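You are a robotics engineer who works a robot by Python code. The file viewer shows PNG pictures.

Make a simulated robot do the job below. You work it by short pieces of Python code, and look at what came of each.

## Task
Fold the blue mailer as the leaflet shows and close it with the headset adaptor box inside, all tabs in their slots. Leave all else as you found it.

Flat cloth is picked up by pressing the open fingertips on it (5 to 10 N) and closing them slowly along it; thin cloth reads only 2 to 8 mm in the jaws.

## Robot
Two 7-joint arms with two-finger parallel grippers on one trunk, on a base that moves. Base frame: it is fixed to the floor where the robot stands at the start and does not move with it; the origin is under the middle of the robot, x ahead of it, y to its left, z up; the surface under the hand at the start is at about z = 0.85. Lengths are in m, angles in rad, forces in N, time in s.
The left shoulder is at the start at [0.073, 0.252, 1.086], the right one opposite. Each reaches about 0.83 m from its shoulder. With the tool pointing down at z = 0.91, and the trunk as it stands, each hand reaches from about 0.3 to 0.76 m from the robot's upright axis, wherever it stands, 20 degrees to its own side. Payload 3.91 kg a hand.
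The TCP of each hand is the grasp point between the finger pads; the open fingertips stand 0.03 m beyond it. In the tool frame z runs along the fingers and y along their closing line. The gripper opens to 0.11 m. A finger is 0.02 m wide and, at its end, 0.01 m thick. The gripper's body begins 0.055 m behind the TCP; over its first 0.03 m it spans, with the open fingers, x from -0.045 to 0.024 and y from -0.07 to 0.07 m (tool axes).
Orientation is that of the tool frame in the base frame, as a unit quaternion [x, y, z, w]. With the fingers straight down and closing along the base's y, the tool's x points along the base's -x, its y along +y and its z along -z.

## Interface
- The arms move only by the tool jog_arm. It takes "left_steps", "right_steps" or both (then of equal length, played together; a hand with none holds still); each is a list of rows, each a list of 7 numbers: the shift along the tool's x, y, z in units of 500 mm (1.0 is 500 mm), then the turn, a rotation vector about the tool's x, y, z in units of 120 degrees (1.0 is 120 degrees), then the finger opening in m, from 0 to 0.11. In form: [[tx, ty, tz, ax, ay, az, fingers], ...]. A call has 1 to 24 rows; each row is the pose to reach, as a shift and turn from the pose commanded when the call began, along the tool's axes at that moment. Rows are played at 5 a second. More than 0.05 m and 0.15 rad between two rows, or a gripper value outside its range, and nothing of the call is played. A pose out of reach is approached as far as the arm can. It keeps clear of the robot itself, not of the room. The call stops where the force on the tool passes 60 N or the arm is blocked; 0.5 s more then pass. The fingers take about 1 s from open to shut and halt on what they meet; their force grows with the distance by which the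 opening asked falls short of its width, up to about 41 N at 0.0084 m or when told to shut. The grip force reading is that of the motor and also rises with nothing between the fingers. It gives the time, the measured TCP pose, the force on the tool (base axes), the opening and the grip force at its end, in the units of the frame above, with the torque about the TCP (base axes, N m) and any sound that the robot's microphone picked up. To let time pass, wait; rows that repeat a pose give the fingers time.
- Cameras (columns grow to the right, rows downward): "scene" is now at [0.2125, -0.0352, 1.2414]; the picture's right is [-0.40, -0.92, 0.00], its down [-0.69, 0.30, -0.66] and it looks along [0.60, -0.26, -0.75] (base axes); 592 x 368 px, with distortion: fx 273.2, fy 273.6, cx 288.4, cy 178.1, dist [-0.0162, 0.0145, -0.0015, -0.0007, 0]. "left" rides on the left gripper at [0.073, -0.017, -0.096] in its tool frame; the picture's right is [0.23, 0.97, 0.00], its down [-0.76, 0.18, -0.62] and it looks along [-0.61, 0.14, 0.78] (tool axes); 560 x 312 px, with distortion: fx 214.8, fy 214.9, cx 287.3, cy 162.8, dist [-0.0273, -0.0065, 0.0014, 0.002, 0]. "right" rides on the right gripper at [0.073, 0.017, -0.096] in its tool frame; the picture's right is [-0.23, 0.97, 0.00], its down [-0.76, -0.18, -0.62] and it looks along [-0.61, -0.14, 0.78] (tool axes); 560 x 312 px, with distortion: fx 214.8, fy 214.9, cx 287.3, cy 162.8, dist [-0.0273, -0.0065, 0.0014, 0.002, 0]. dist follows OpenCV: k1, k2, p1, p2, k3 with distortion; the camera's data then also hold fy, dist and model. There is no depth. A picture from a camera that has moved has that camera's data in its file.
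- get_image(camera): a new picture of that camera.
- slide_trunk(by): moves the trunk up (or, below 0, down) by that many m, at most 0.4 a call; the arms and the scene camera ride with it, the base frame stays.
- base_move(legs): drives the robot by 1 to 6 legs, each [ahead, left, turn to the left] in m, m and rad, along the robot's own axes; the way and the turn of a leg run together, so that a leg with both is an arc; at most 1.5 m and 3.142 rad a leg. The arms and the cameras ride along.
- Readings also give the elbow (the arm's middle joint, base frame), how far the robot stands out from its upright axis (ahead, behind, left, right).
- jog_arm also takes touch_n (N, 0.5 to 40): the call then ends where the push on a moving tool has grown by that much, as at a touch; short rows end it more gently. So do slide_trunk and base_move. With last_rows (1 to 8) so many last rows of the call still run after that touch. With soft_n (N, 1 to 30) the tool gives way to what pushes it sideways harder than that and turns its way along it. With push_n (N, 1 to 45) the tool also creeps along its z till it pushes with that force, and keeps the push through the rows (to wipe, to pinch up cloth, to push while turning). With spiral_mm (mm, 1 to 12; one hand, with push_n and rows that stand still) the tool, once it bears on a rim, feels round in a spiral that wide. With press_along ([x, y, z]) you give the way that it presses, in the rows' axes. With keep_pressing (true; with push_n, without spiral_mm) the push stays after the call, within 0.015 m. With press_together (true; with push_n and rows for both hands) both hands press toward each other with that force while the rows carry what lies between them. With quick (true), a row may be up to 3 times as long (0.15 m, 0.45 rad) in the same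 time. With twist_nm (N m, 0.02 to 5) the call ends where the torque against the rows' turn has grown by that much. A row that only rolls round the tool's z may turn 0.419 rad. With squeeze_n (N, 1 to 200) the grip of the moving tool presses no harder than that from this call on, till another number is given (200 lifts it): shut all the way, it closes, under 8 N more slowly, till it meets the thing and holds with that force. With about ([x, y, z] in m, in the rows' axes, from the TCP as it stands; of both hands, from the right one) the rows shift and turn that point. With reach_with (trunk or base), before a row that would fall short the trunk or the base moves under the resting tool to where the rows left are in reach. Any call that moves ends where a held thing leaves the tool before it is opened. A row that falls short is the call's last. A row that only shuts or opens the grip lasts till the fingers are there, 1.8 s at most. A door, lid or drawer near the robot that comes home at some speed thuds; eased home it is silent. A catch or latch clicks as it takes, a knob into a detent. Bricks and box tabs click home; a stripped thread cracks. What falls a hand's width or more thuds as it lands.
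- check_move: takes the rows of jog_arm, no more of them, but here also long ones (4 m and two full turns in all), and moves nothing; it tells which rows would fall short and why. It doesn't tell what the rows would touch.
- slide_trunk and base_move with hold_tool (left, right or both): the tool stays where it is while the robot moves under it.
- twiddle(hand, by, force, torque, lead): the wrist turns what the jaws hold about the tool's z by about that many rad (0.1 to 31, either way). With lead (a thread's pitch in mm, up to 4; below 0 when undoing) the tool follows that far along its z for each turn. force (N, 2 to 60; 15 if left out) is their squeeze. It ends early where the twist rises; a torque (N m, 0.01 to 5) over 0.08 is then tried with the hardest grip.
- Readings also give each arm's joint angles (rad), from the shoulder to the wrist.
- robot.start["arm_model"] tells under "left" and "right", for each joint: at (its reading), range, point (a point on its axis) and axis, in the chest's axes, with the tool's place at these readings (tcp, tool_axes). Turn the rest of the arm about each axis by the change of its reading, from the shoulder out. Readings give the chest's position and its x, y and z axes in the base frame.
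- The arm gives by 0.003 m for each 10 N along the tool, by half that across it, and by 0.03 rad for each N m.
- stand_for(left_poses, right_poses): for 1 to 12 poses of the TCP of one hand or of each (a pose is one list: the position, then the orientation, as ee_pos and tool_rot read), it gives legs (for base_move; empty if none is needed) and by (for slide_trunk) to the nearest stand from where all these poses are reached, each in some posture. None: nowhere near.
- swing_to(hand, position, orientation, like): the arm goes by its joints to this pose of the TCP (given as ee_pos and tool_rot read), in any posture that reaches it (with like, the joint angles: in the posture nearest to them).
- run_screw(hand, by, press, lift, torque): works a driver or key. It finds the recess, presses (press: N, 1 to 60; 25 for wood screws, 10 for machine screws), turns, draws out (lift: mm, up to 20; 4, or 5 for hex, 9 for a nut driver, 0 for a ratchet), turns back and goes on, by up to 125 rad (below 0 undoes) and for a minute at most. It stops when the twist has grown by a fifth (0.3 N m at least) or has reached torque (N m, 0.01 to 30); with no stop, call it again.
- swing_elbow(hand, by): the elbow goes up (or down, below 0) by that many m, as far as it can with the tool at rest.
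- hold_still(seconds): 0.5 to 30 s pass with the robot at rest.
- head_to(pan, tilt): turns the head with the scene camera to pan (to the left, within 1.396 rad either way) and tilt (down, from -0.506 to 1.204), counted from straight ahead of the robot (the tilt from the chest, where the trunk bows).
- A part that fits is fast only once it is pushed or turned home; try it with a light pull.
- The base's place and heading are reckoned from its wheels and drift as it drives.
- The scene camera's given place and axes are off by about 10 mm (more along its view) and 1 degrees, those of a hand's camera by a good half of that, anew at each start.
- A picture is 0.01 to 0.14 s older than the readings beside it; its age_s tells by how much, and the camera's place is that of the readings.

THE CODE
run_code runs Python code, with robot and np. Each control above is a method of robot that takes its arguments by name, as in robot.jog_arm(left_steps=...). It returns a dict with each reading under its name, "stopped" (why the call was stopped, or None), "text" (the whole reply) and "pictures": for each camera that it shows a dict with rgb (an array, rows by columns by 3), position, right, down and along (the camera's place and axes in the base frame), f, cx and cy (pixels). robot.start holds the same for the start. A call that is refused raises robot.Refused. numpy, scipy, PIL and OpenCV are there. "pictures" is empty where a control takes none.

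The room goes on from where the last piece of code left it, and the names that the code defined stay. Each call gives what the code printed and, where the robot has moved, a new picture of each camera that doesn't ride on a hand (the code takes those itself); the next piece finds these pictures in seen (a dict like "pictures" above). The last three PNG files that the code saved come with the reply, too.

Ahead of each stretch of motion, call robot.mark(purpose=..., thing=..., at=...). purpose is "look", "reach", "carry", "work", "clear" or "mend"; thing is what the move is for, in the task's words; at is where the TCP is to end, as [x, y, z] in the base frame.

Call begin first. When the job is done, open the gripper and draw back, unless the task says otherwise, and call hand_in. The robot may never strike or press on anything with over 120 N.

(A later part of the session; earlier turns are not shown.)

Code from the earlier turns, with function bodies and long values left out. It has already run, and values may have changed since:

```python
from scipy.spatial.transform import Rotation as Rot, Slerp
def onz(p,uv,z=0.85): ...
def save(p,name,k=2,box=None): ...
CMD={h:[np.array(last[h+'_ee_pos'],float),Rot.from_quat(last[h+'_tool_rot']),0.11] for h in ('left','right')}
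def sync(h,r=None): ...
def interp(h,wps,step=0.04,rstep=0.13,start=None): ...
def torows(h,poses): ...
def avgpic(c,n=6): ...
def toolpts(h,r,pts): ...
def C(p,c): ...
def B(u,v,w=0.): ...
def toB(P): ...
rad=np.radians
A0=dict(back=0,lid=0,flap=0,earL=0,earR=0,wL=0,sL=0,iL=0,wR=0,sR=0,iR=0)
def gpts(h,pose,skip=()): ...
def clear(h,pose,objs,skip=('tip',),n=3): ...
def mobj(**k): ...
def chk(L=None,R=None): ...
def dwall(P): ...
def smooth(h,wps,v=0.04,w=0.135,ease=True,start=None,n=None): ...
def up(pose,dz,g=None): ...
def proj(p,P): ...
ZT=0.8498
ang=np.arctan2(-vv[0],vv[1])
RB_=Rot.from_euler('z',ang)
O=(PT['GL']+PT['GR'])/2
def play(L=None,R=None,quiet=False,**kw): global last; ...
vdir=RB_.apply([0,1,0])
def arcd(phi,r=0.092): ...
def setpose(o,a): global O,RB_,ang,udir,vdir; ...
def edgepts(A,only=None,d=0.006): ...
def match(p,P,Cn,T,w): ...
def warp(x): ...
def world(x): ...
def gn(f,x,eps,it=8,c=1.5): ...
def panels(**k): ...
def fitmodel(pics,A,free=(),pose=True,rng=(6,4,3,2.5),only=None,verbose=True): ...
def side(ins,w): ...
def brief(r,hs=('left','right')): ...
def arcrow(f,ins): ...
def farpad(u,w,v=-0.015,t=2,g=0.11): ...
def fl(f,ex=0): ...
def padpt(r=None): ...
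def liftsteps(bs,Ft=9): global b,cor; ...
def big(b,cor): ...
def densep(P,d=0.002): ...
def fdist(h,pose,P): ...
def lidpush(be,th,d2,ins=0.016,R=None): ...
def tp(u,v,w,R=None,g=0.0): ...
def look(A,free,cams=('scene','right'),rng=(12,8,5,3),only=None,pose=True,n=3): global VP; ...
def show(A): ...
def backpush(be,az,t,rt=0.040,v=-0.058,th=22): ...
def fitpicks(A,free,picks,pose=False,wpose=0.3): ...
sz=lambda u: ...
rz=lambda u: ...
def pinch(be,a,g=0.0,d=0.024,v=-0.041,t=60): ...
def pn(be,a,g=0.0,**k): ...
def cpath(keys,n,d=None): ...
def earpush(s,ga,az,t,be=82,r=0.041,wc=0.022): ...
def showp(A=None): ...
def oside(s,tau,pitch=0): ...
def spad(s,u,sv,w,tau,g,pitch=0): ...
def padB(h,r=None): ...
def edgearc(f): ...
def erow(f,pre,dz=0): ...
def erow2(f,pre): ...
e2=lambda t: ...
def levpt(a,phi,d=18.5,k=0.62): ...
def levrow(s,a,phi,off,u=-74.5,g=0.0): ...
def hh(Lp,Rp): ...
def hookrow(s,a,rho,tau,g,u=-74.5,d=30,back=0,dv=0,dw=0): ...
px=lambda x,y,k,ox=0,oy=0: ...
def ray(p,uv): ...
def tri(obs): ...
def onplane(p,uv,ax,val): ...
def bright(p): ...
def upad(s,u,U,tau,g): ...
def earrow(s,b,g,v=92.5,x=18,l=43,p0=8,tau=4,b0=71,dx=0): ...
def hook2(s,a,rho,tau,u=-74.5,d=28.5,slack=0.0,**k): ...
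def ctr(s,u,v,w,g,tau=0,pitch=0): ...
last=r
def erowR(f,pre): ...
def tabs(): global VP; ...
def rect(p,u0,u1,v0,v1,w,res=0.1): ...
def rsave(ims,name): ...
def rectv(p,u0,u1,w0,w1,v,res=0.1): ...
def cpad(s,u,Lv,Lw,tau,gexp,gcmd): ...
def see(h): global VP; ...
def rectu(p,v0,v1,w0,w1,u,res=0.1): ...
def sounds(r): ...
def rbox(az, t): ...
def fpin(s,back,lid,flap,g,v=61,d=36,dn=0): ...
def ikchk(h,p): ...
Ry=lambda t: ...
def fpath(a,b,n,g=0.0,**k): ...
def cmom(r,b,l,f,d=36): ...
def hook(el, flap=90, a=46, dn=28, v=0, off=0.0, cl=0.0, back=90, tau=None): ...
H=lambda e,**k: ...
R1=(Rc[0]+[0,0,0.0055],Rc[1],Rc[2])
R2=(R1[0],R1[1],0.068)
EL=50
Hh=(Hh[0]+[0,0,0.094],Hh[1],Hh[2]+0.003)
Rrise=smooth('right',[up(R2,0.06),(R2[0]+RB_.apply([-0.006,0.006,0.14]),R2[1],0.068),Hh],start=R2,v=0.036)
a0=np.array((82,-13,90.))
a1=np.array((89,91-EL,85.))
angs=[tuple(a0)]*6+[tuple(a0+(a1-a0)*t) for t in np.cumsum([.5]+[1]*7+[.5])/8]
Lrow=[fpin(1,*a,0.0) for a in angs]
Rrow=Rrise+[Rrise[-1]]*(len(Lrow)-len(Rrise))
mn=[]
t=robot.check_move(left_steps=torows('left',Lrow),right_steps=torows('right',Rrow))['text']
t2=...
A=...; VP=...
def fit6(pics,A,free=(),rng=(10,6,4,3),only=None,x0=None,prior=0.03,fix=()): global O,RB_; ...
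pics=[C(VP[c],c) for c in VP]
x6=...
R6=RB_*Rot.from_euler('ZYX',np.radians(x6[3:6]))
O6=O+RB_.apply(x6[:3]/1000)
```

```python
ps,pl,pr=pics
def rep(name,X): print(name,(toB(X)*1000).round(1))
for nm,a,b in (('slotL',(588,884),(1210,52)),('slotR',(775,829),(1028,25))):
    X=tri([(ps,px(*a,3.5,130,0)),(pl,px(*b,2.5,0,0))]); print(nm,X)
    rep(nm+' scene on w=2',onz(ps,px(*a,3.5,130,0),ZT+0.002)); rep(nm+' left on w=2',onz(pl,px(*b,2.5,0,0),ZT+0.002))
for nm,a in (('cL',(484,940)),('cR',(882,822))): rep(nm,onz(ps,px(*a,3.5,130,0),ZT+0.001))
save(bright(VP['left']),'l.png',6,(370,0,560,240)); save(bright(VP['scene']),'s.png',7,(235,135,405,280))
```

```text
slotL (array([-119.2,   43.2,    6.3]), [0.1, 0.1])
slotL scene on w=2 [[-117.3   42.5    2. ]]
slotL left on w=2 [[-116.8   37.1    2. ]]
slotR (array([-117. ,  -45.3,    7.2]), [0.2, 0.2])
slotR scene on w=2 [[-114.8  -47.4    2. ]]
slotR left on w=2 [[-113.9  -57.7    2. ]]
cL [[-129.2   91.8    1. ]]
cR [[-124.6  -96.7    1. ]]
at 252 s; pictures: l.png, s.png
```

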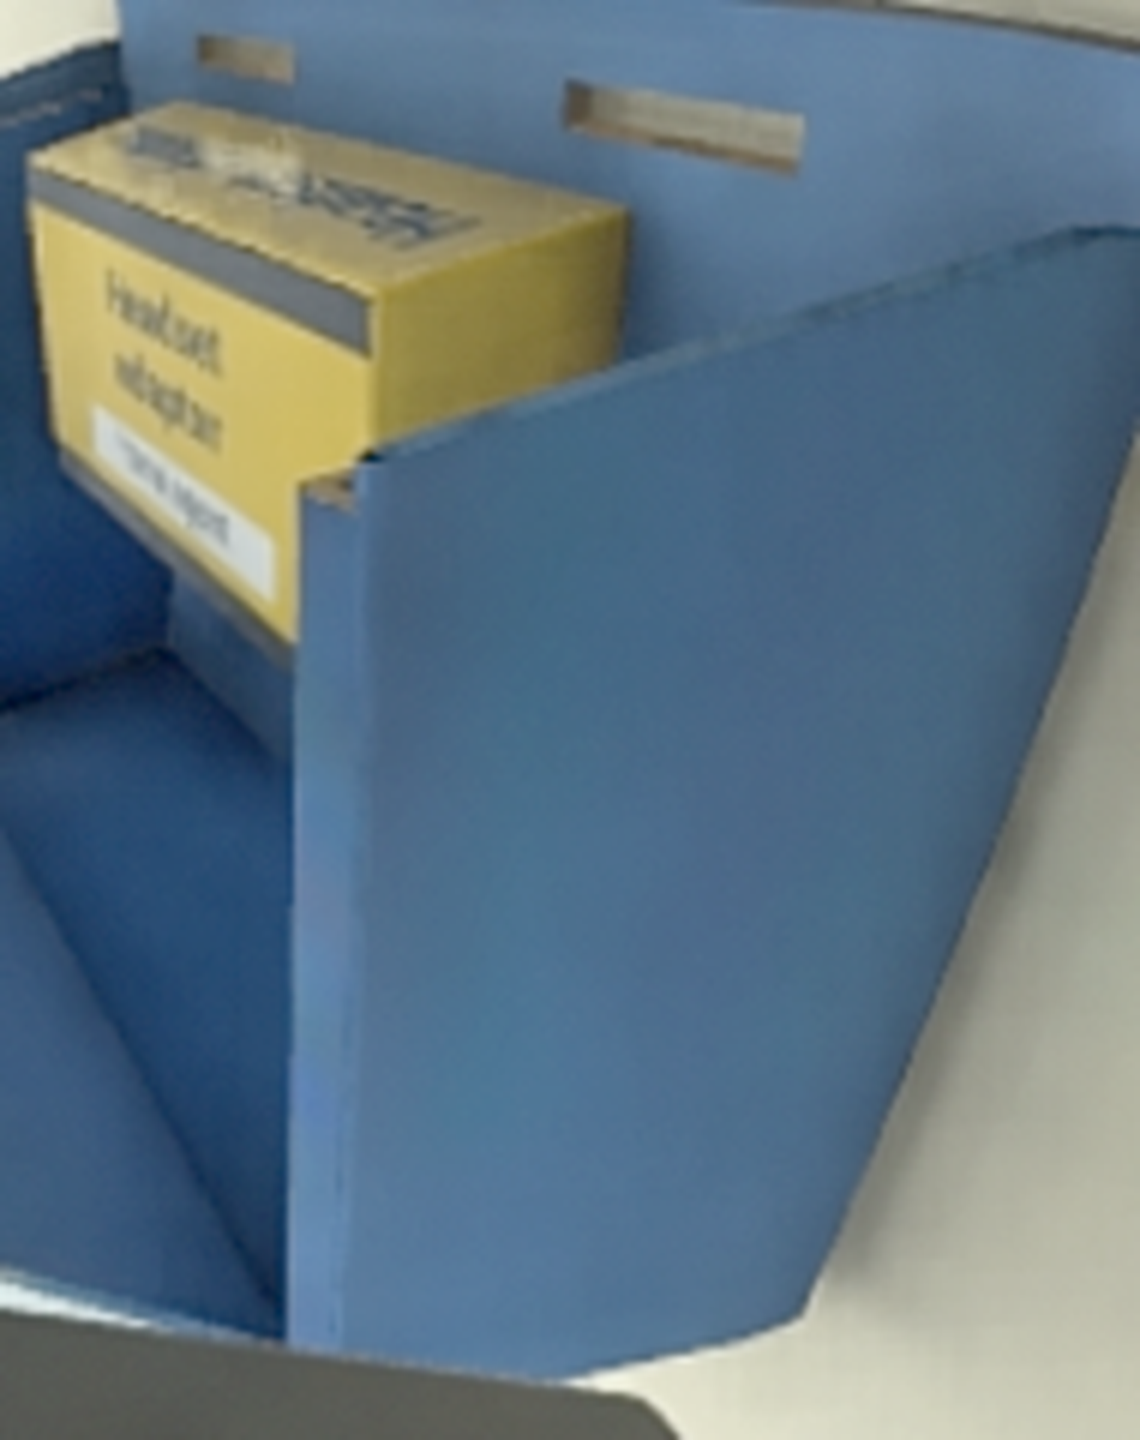

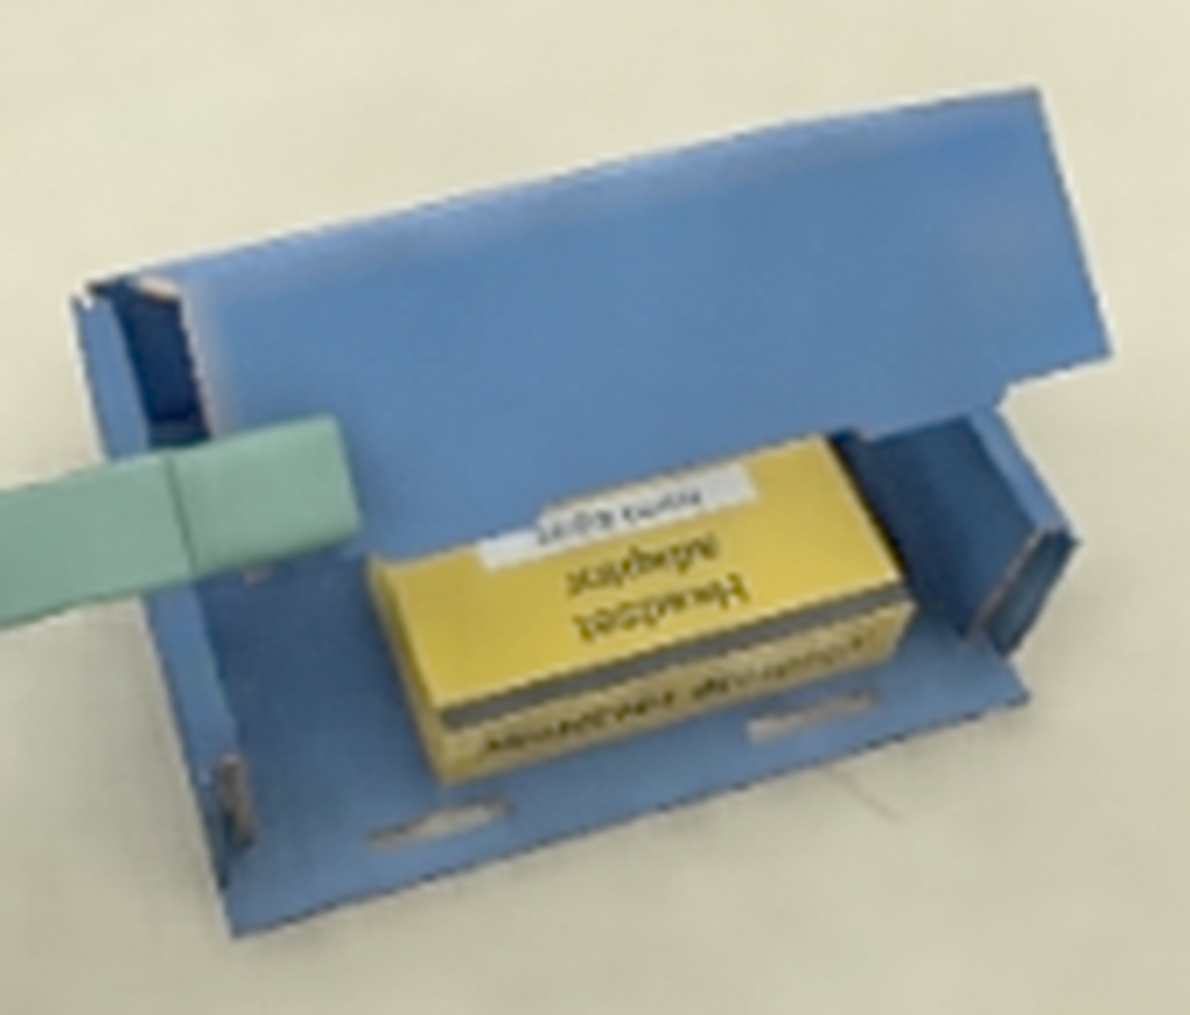

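```python
Lc=tuple(CMD['left'])
Pc=B(-0.0785,0,0.149); Rr=Rot.from_rotvec(-vdir*rad(2.5))
L1=(Pc+Rr.apply(Lc[0]-Pc)+RB_.apply([0,0,-0.0055]),Rr*Lc[1],0.0)
print('flap total',np.degrees(np.arctan2(*RB_.inv().apply(L1[1].apply([1,0,0]))[[2,0]]))%360)
setpose(O+RB_.apply([0.0085,0,0]),ang+rad(1.1))
A={**A,'back':91,'lid':43,'flap':83.5}
print('model vs cmd (mm)',(RB_.inv().apply(fpin(1,91,43,83.5,0)[0]-L1[0])*1000).round(1))
Hs=H(46,flap=83.5,cl=5,back=91)
Rrow=smooth('right',[up(Hs,0.03),Hs],v=0.03)
Lrow=interp('left',[(L1[0],L1[1],0.0,2)])
ob=mobj(**A)
for rp in Rrow: print((toB(rp[0]+rp[1].apply([0,0,.03]))*1000).round(0),round(hh(L1,rp)),clear('right',rp,{k:ob[k] for k in ('lid','flap')},skip=(),n=2))
t=robot.check_move(left_steps=torows('left',Lrow+[Lrow[-1]]*(len(Rrow)-2)),right_steps=torows('right',Rrow))['text']; print(t)
if t.startswith('every'):
    robot.mark(purpose='reach',thing='mailer lid',at=Hs[0].tolist())
    r=play(L=Lrow,R=Rrow)
    VP={c:avgpic(c,3) for c in ('scene','left','right')}; show(A)
```

```text
flap total 217.5
model vs cmd (mm) [-1.5 -2.2 -0.2]
[-80.   6. 207.] 98 [(63, 'tip+', 'flap'), (63, 'tip+', 'lid')]
[-79.   5. 183.] 77 [(47, 'tip+', 'lid'), (48, 'tip+', 'flap')]
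[-78.   5. 159.] 60 [(31, 'tip+', 'lid'), (35, 'tip-', 'flap')]
[-78.   5. 134.] 50 [(15, 'tip+', 'lid'), (16, 'tip-', 'flap')]
[-78.   5. 122.] 48 [(6, 'tip-', 'flap'), (7, 'tip+', 'lid')]
every row is in reach
left tipB [-114.8   64.1  120.8] F [0.5, -0.3, -0.5] mean None T [0.13, 0.0, -0.01] open 0.0018 gf 40.8 err [ 0.1  0.9 -0.8] 0.8
right tipB [-80.4   2.5 122.4] F [-0.4, -0.2, 0.3] mean None T [0.03, 0.01, 0.01] open 0.0671 gf 0.1 err [-2.4 -2.5  0. ] 0.5
{'time_s': 253.1}
at 253 s; pictures: scene, a.png, b.png, c.png
```

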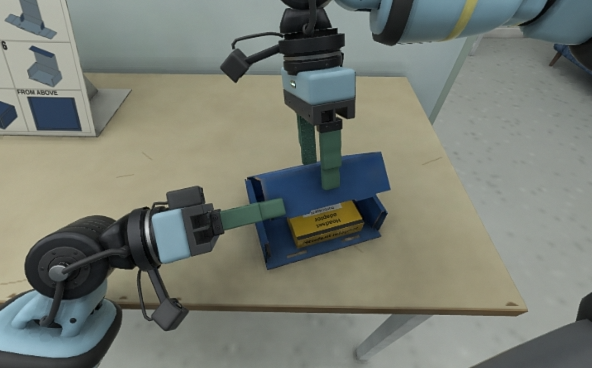

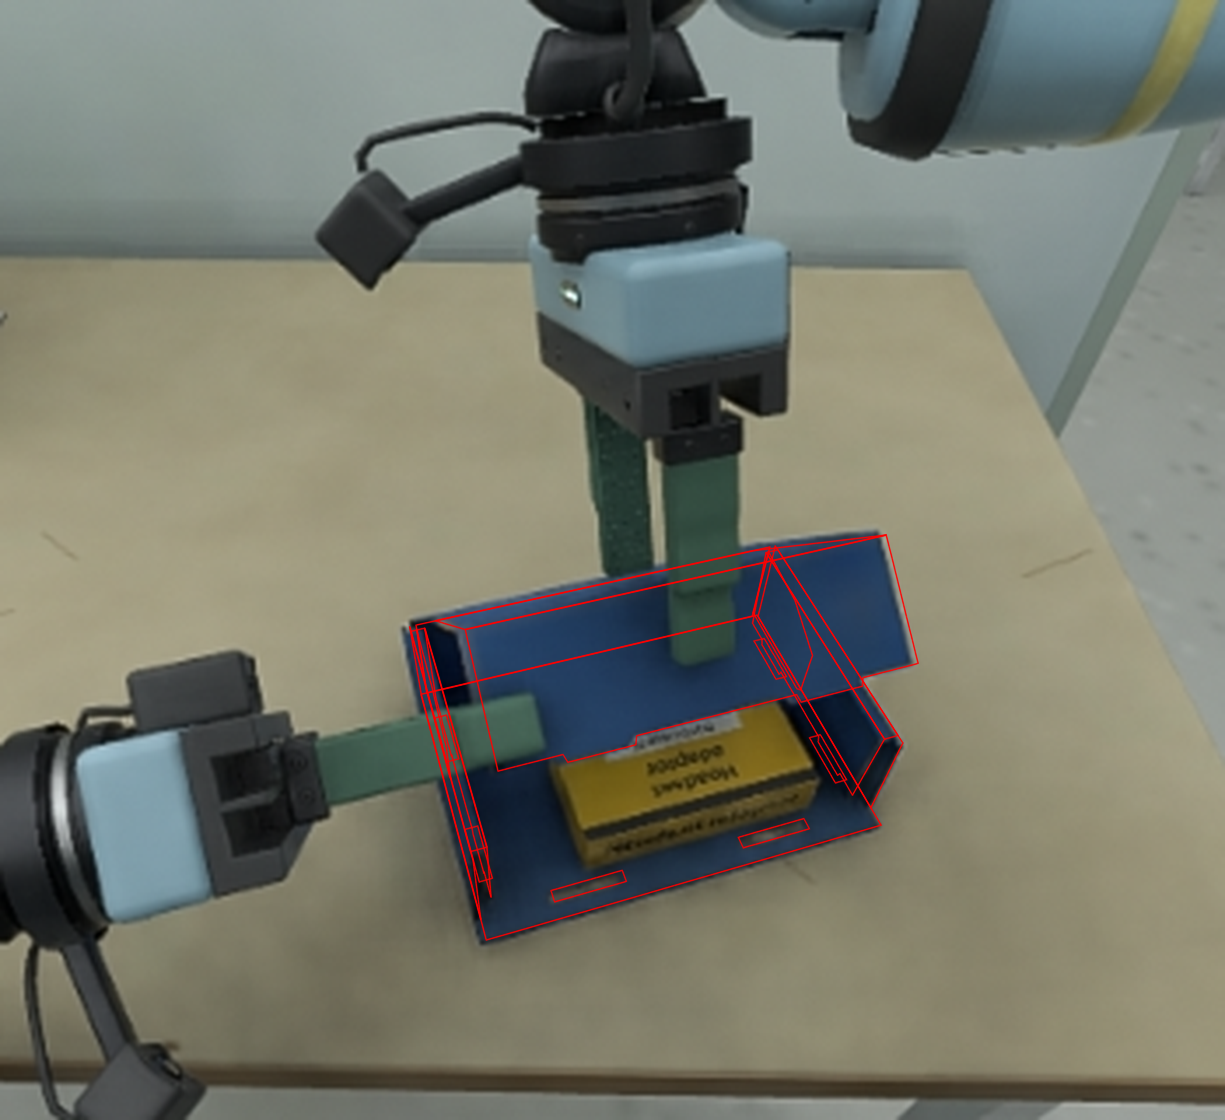

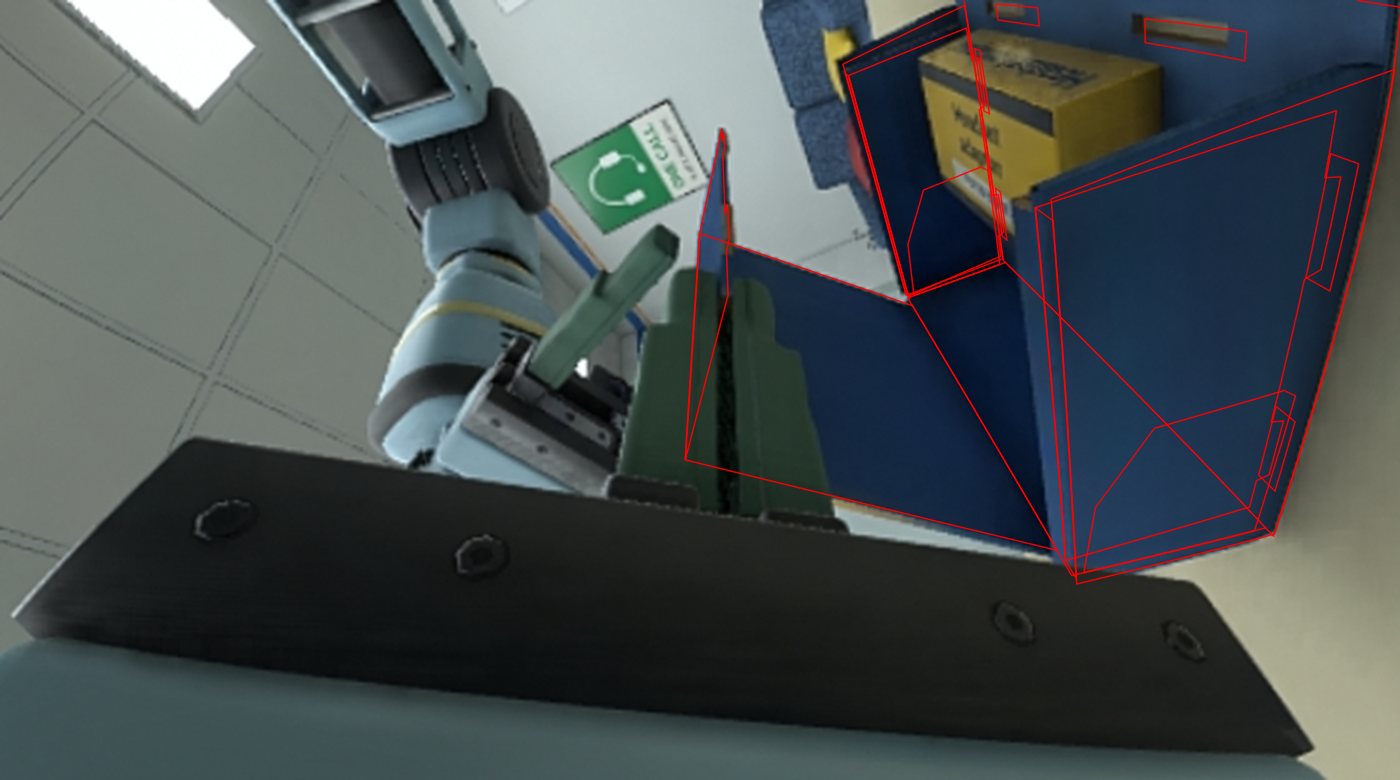

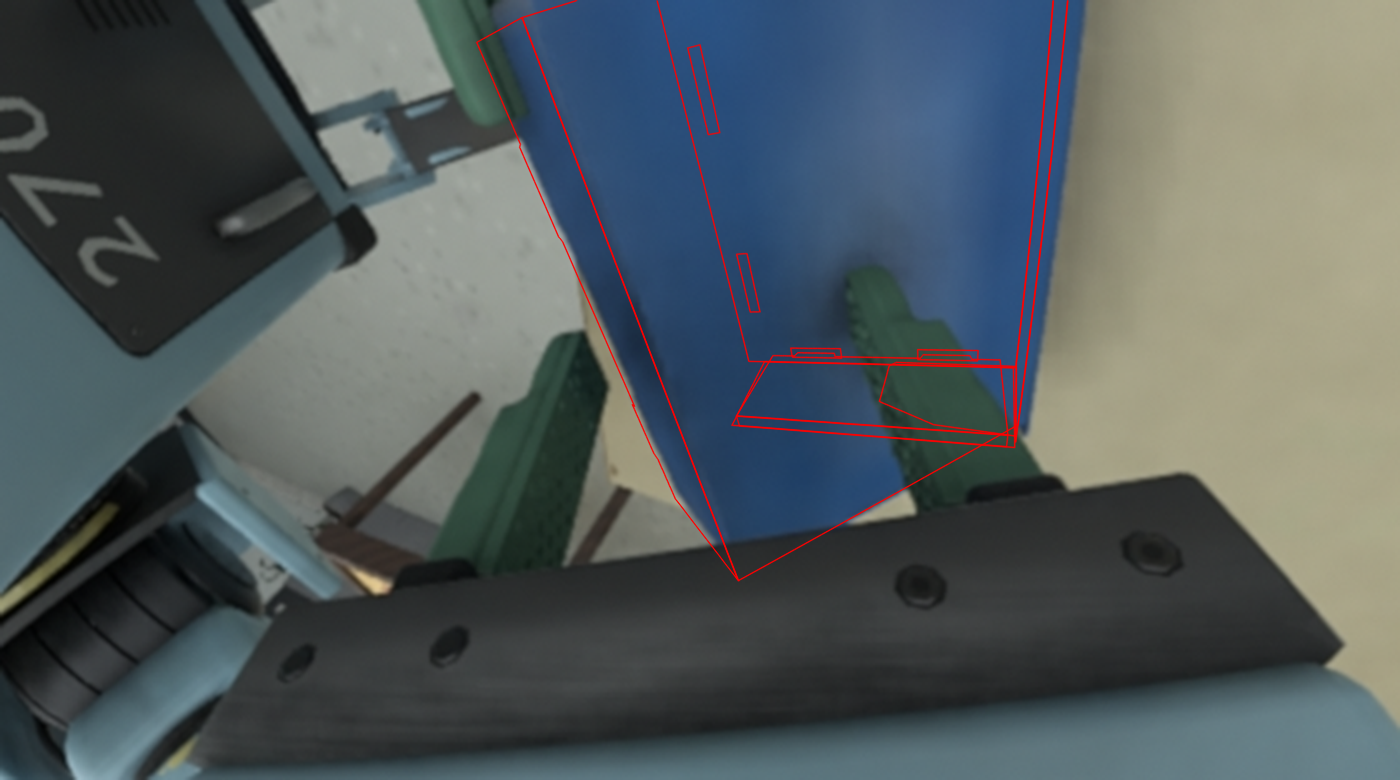

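```python
pics=[C(VP[c],c) for c in ('scene','left','right')]
A=fitmodel(pics,A,free=('back','lid','flap'),pose=True,rng=(6,4,3))
ps,pl,pr=pics
for nm,a,b in (('slotL',(586,886),(1180,30)),('slotR',(772,832),(1006,11))):
    print(nm,tri([(ps,px(*a,3.5,130,0)),(pl,px(*b,2.5,0,0))]))
show(A)
def tips(h,r=None):
    r=r or last; g=r[h+'_opening']; return [(toB(toolpts(h,r,[0,s*g/2,0.03]))*1000).round(1) for s in (1,-1)]
def hookstate(A,r=None):
    U,Lw=[t[[0,2]] for t in tips('right',r)]; ph=A['back']+A['lid']; P=np.array([-1,1])+53.5*e2(A['back'])+123.5*e2(ph); pf=ph+A['flap']
    print('upper a',round(-(U-P)@e2(ph),1),'gap',round((U-P)@e2(ph-90)-1.05,1),'| lower dn',round((Lw-P)@e2(pf),1),'gap',round((Lw-P)@e2(pf-90)-1.05,1),'| crease',P.round(1),'el',round(180-ph,1))
hookstate(A)
```

```text
fit d(mm,mm,deg) [-1.17 -0.34 -0.02] {'back': 85.9, 'lid': 49.0, 'flap': 81.5} n [148, 117, 76] rms 1.37 O [ 0.5148 -0.1507  0.8498] -1.54
slotL (array([-126.4,   46.7,    4.8]), [0.8, 0.8])
slotR (array([-126.3,  -41.6,    5.6]), [0.8, 0.8])
upper a 48.2 gap 2.3 | lower dn 24.9 gap 8.8 | crease [-84.5 141.7] el 45.0
at 253 s; pictures: a.png, b.png, c.png
```

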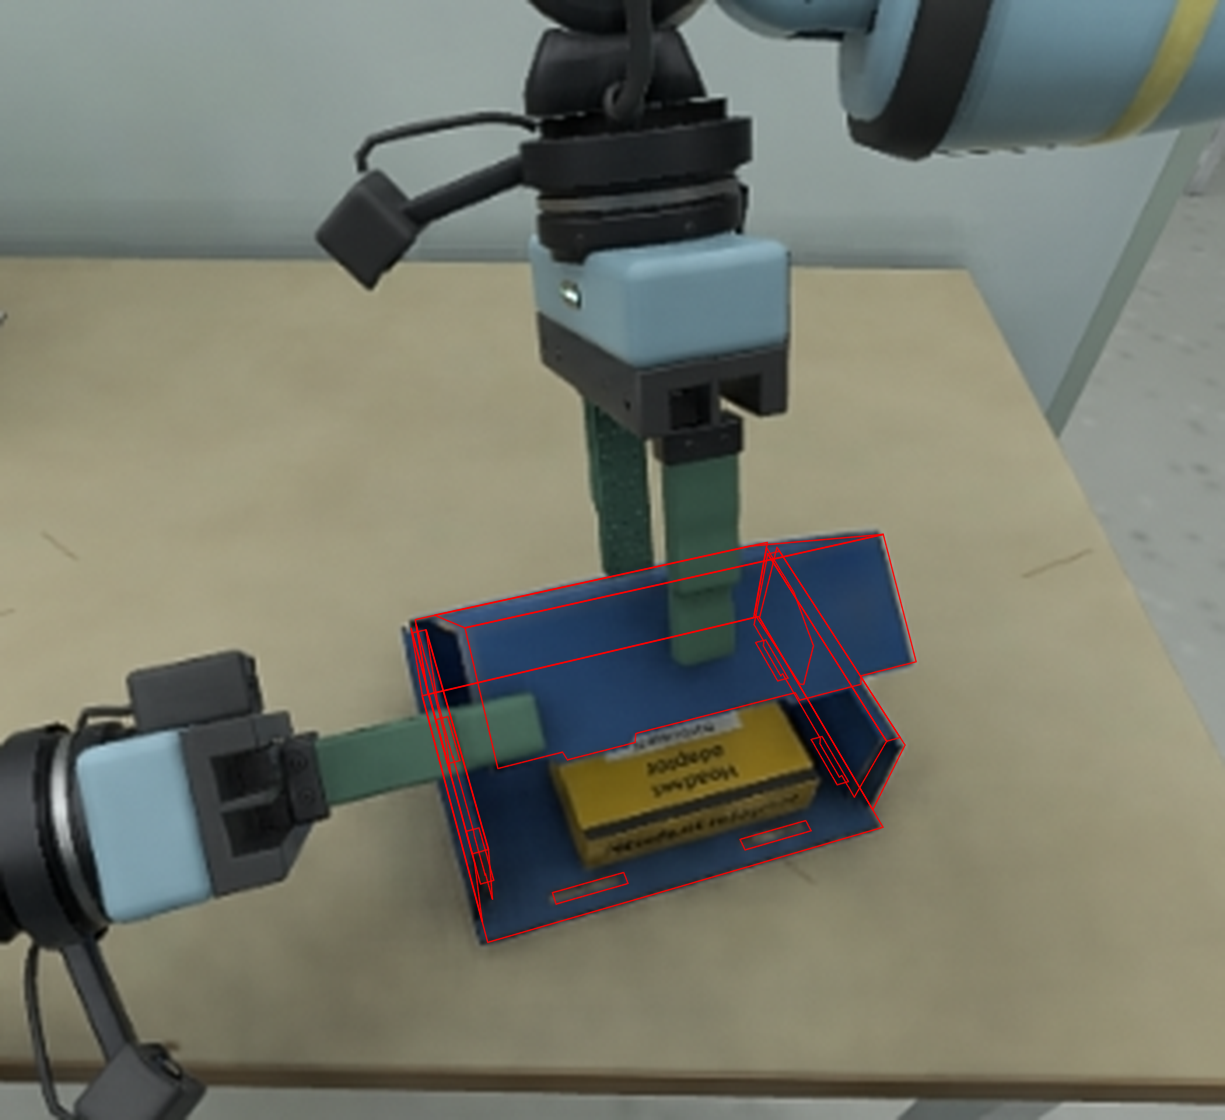

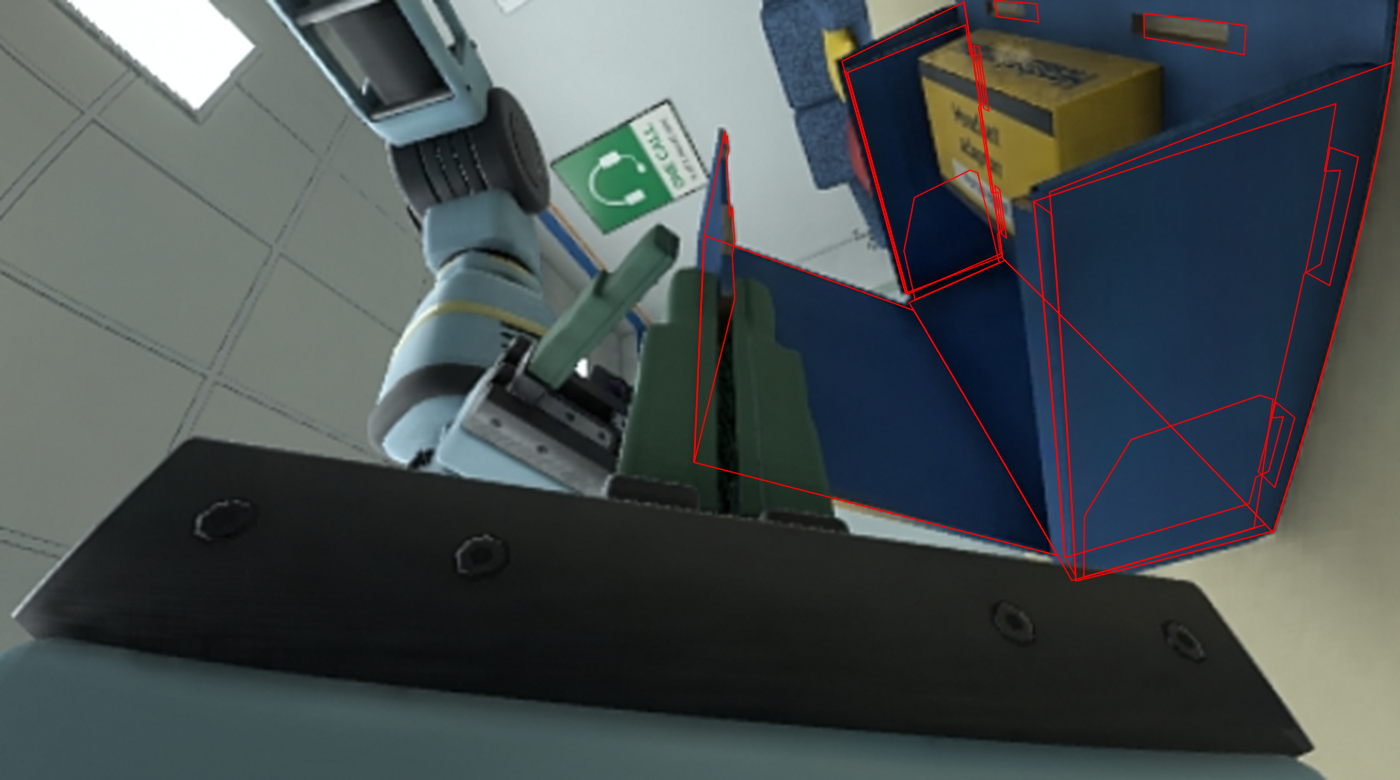

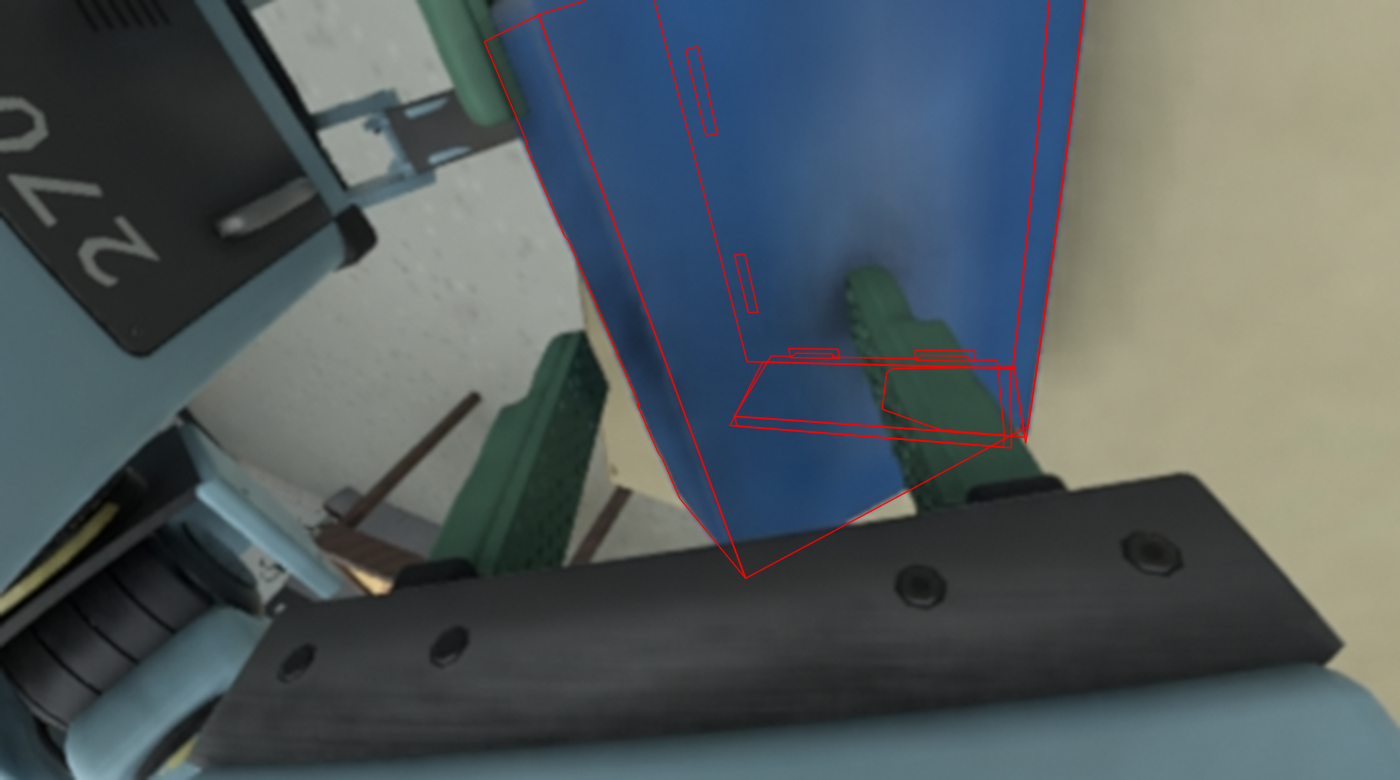

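```python
sync('right'); sync('left')
Hh1=H(45,flap=84,cl=0.3,back=89)
print('shift',(RB_.inv().apply(Hh1[0]-CMD['right'][0])*1000).round(1),Hh1[2],np.degrees((Hh1[1].inv()*CMD['right'][1]).magnitude()))
def lside(u,v,w,roll,g):
    x=np.array([np.cos(rad(roll)),0,np.sin(rad(roll))]); z=np.array([0,-1,0.]); R=RB_*Rot.from_matrix(np.c_[x,np.cross(z,x),z]); return tp(u,v,w,R,g)
Lc=tuple(CMD['left']); Lo=(Lc[0],Lc[1],0.02); Lw=(Lc[0]+vdir*0.036,Lc[1],0.022); Lv=lside(-122,116,102,192,0.022)
print('table clearance',gpts('left',Lv)[:,2].min()-ZT)
Lout=smooth('left',[Lw,Lv],start=Lo,v=0.022)
els=np.array([45,45,42,37,31,25,19,14,10,8]); fl=np.interp(els,[8,20,45],[89,88,84])
Rsw=[H(e,flap=f,cl=0.0,back=90) for e,f in zip(els,fl)]
gH=0.0578
for i,(e,f,rp) in enumerate(zip(els,fl,Rsw)):
    lp=Lout[min(i,len(Lout)-1)]; ob=mobj(**{**A,'back':90,'lid':90-e,'flap':f})
    print(e,round(rp[2],4),(toB(lp[0]+lp[1].apply([0,0,.03]))*1000).round(0),'hh',round(hh(lp,rp)),clear('left',lp,{k:ob[k] for k in ('lid','flap','wL','sL')},skip=(),n=1))
print(robot.check_move(left_steps=torows('left',[Lo]+Lout))['text'],robot.check_move(right_steps=torows('right',[Hh1]+Rsw+[H(0),H(-4)]))['text'])
```

```text
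shift [ 2.1  2.1 -5.1] 0.060242265830580795 0.8401199596396607
table clearance 0.026583492167539746
45 0.0599 [-113.   74.  121.] hh 58 [(10, 'tip-', 'flap')]
45 0.0599 [-114.   92.  121.] hh 76 [(15, 'tip-', 'flap')]
42 0.0597 [-115.  108.  119.] hh 91 [(28, 'tip+', 'flap')]
37 0.0594 [-117.  113.  114.] hh 92 [(32, 'tip+', 'flap')]
31 0.0591 [-119.  115.  109.] hh 80 [(33, 'any', 'table')]
25 0.0588 [-121.  116.  104.] hh 71 [(29, 'any', 'table')]
19 0.0585 [-122.  116.  102.] hh 61 [(27, 'any', 'table')]
14 0.0584 [-122.  116.  102.] hh 52 [(27, 'any', 'table')]
10 0.0582 [-122.  116.  102.] hh 45 [(27, 'any', 'table')]
8 0.0582 [-122.  116.  102.] hh 42 [(27, 'any', 'table')]
every row is in reach every row is in reach
at 253 s; pictures: scene
```

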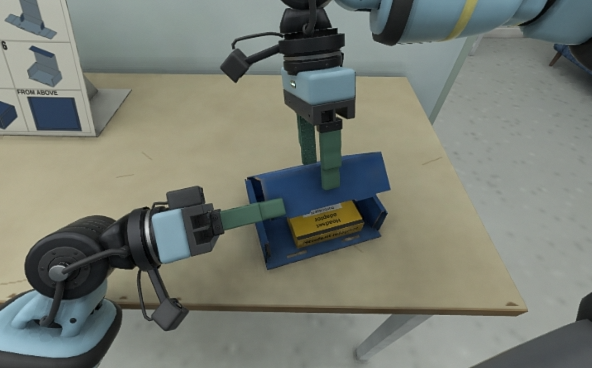

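```python
def Hc(e,flap=90,g=0.058,a=52,dn=22,**k):
    s=1.0
    for _ in range(3): p=H(e,flap=flap,a=a*s,dn=dn*s,**k); s*=g/p[2]
    return (p[0],p[1],g)
Hh1=Hc(45,flap=84,cl=0.3,back=89)
Lv=lside(-122,120,102,192,0.022); Lout=smooth('left',[Lw,Lv],start=Lo,v=0.026)
robot.mark(purpose='reach',thing='mailer lid',at=Hh1[0].tolist())
r=play(R=interp('right',[(*Hh1,2)]))
robot.mark(purpose='clear',thing="mailer lid's front flap",at=Lv[0].tolist())
r=play(L=[Lo]); r=play(L=Lout); brief(r,('right',))
VP={c:avgpic(c,3) for c in ('scene','left','right')}
pics=[C(VP[c],c) for c in VP]
A=fitmodel(pics,{**A,'back':89,'lid':46,'flap':83},free=('back','lid','flap'),pose=True,rng=(8,5,3)); show(A); hookstate(A)
```

```text
right tipB [-77.8   4.5 120.5] F [0.7, -2.0, 5.8] mean None T [-0.06, -0.12, -0.07] open 0.0576 gf 0.2 err [-0.  -0.6  2.1] 0.4
{'time_s': 253.7}
left tipB [-114.3   64.2  119.8] F [0.0, 0.1, 0.5] mean [-0.76, 0.15, -0.35] T [-0.02, 0.02, -0.02] open 0.0197 gf 0.0 err [-0.5 -0.2 -1.2] 0.4
{'time_s': 254.4}
left tipB [-121.6  118.2  100.6] F [-0.2, 0.4, -0.1] mean None T [-0.03, -0.01, -0.02] open 0.0217 gf 0.1 err [ 0.4 -1.8 -1.5] 0.3
{'time_s': 256.0}
right tipB [-77.4   6.5 119.2] F [0.6, 0.5, 1.4] mean None T [-0.02, 0.01, 0.01] open 0.0578 gf 0.0 err [0.4 1.6 0.8] 0.2
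{'time_s': 256.0}
fit d(mm,mm,deg) [-0.78  1.21  0.14] {'back': 86.0, 'lid': 50.5, 'flap': 77.0} n [173, 172, 71] rms 1.23 O [ 0.5141 -0.1495  0.8498] -1.41
upper a 48.3 gap 1.9 | lower dn 18.8 gap 0.4 | crease [-86.8 139.4] el 43.5
at 256 s; pictures: scene, a.png, b.png, c.png
```

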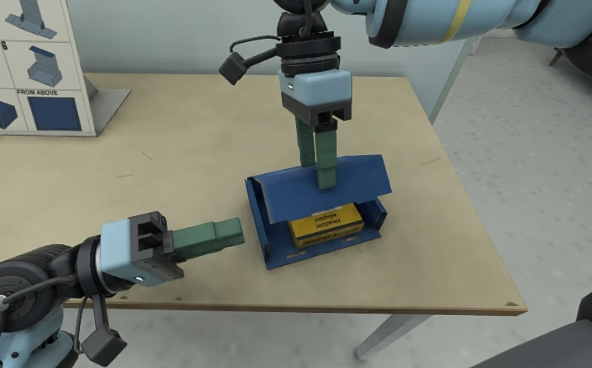

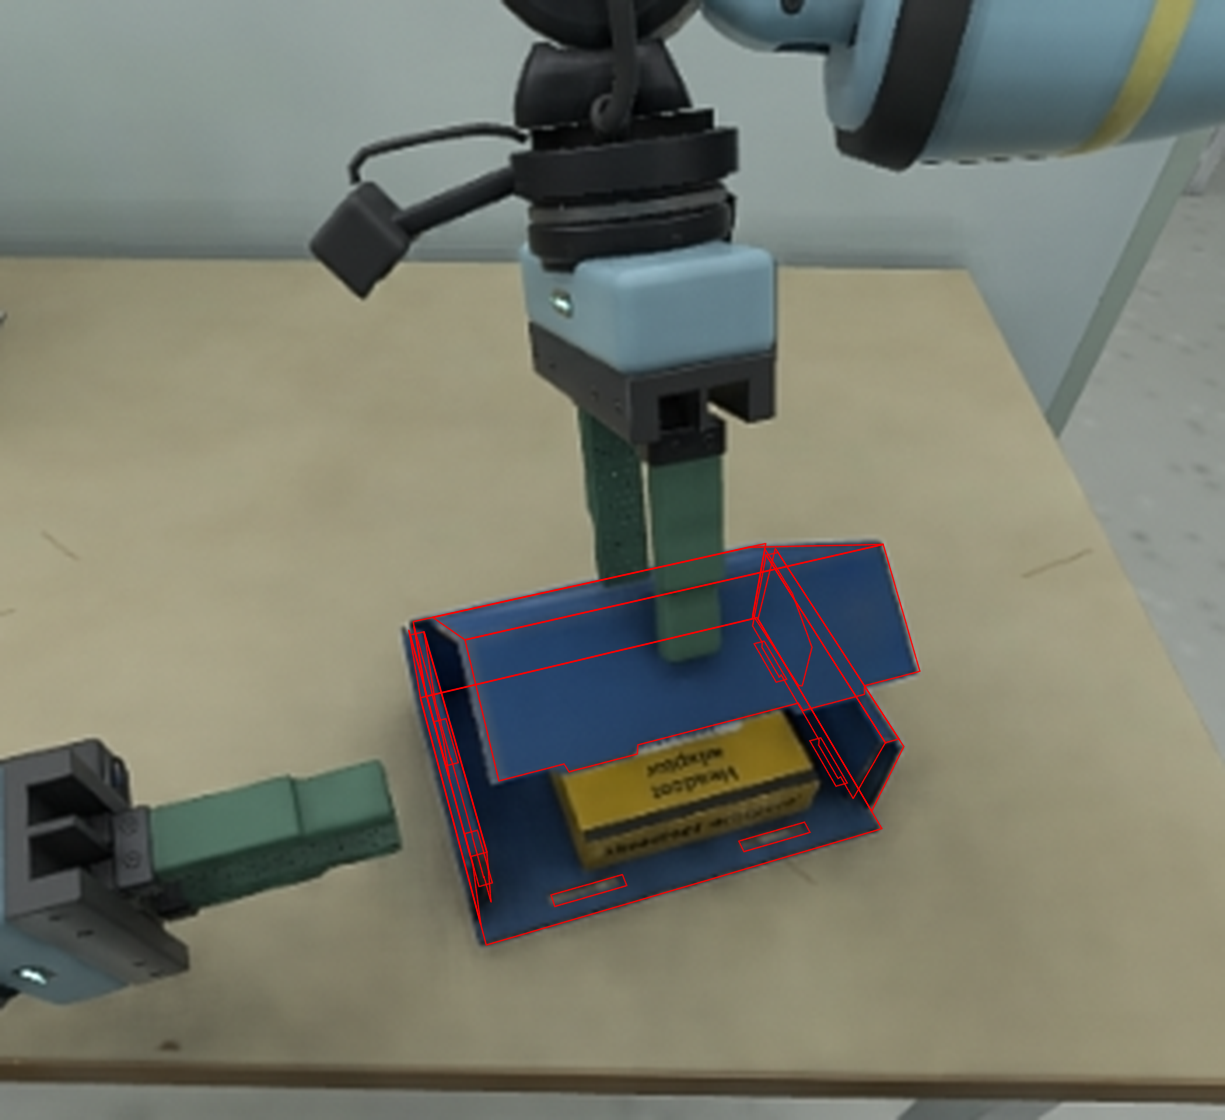

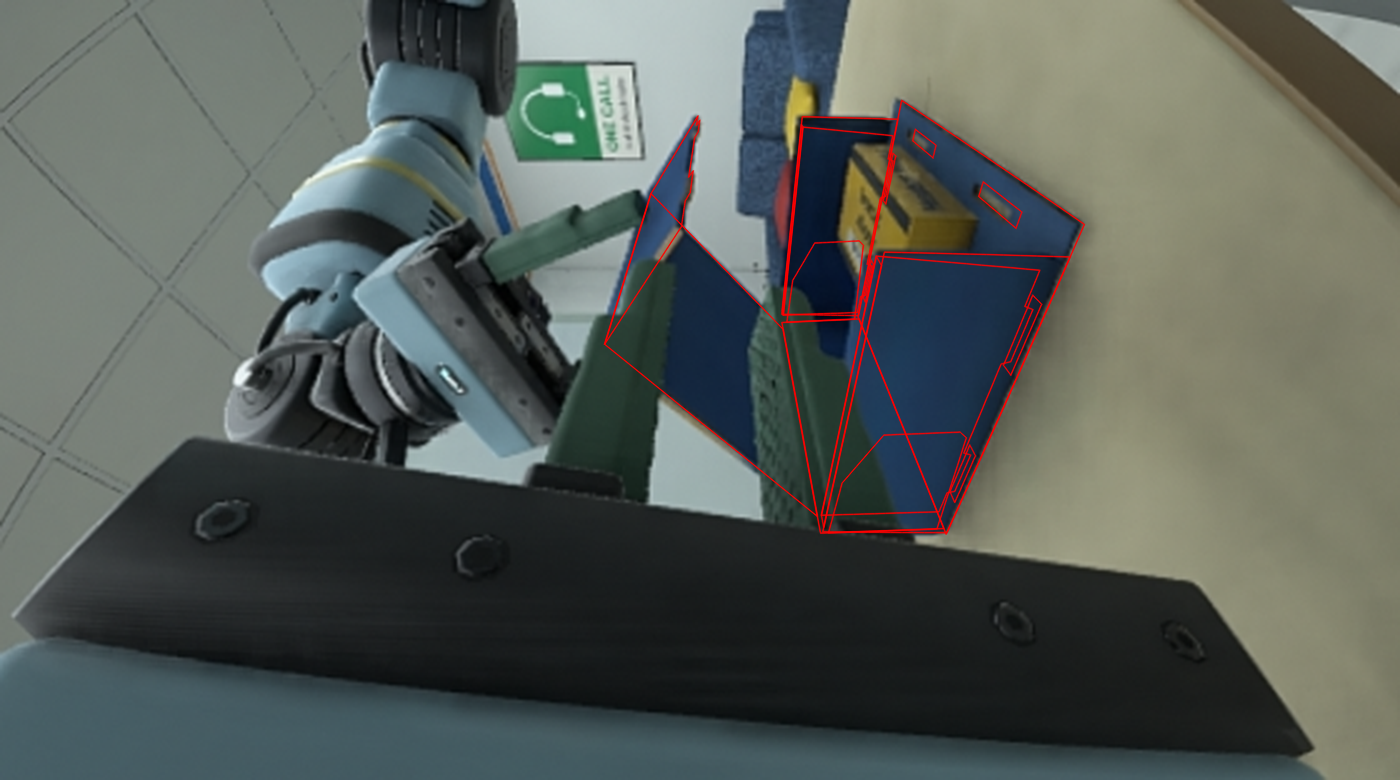

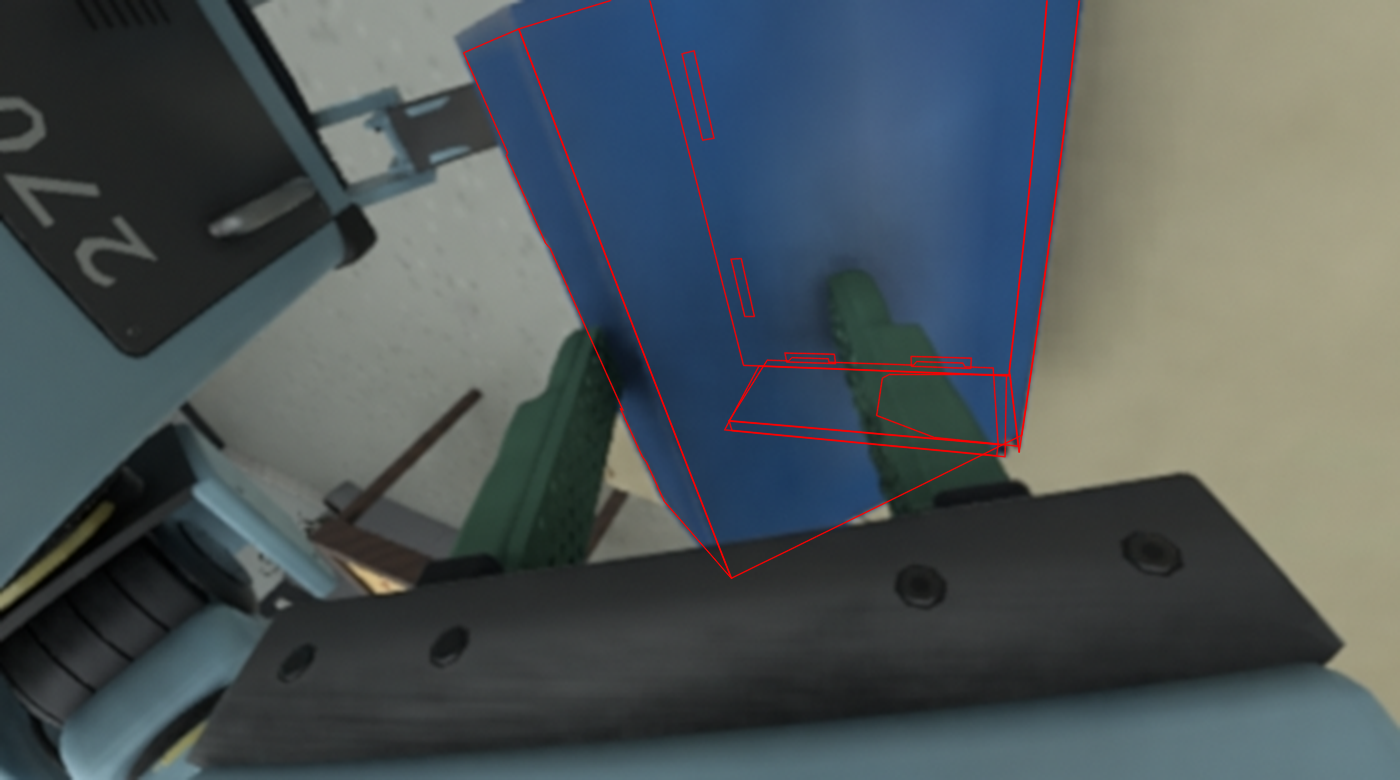

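```python
print('cmd vs model',(RB_.inv().apply(CMD['right'][0]-Hc(44,flap=79,back=87,cl=0.5)[0])*1000).round(1))
els=np.array([41,36,30,24,18,12,7.5,5]); fl=np.interp(els,[5,20,44],[86,84,80]); bk=np.interp(els,[5,44],[88,87])
Rsw=[Hc(e,flap=f,cl=0.3,back=b) for e,f,b in zip(els,fl,bk)]
print(round(hh(tuple(CMD['left']),Rsw[-1]))); chk(R=Rsw)
robot.mark(purpose='work',thing='mailer lid',at=Rsw[-1][0].tolist())
r=play(R=Rsw); print([k for k in r if 'reach' in k],r['right_joint angles'])
VP={c:avgpic(c,3) for c in ('scene','left','right')}
pics=[C(VP[c],c) for c in VP]
A=fitmodel(pics,{**A,'back':88,'lid':87,'flap':84},free=('back','lid','flap'),pose=True,rng=(8,5,3)); show(A); hookstate(A)
```

```text
cmd vs model [ 0.9 -1.  -0.2]
37
every row is in reach
right tipB [-99.7   6.6  53.2] F [0.7, -1.1, 1.5] mean None T [-0.01, -0.04, -0.04] open 0.0578 gf 0.5 err [-0.7  1.5 -0.1] 0.5
{'time_s': 258.1}
[] [2.426, 0.695, -1.812, 2.372, -1.744, 1.408, 0.14]
fit d(mm,mm,deg) [2.73 3.56 0.17] {'back': 87.2, 'lid': 92.2, 'flap': 70.3} n [101, 99, 83] rms 1.68 O [ 0.5168 -0.146   0.8498] -1.24
upper a 46.9 gap 6.1 | lower dn 13.6 gap 2.3 | crease [-121.9   55.7] el 0.6
at 258 s; pictures: scene, a.png, b.png, c.png
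```

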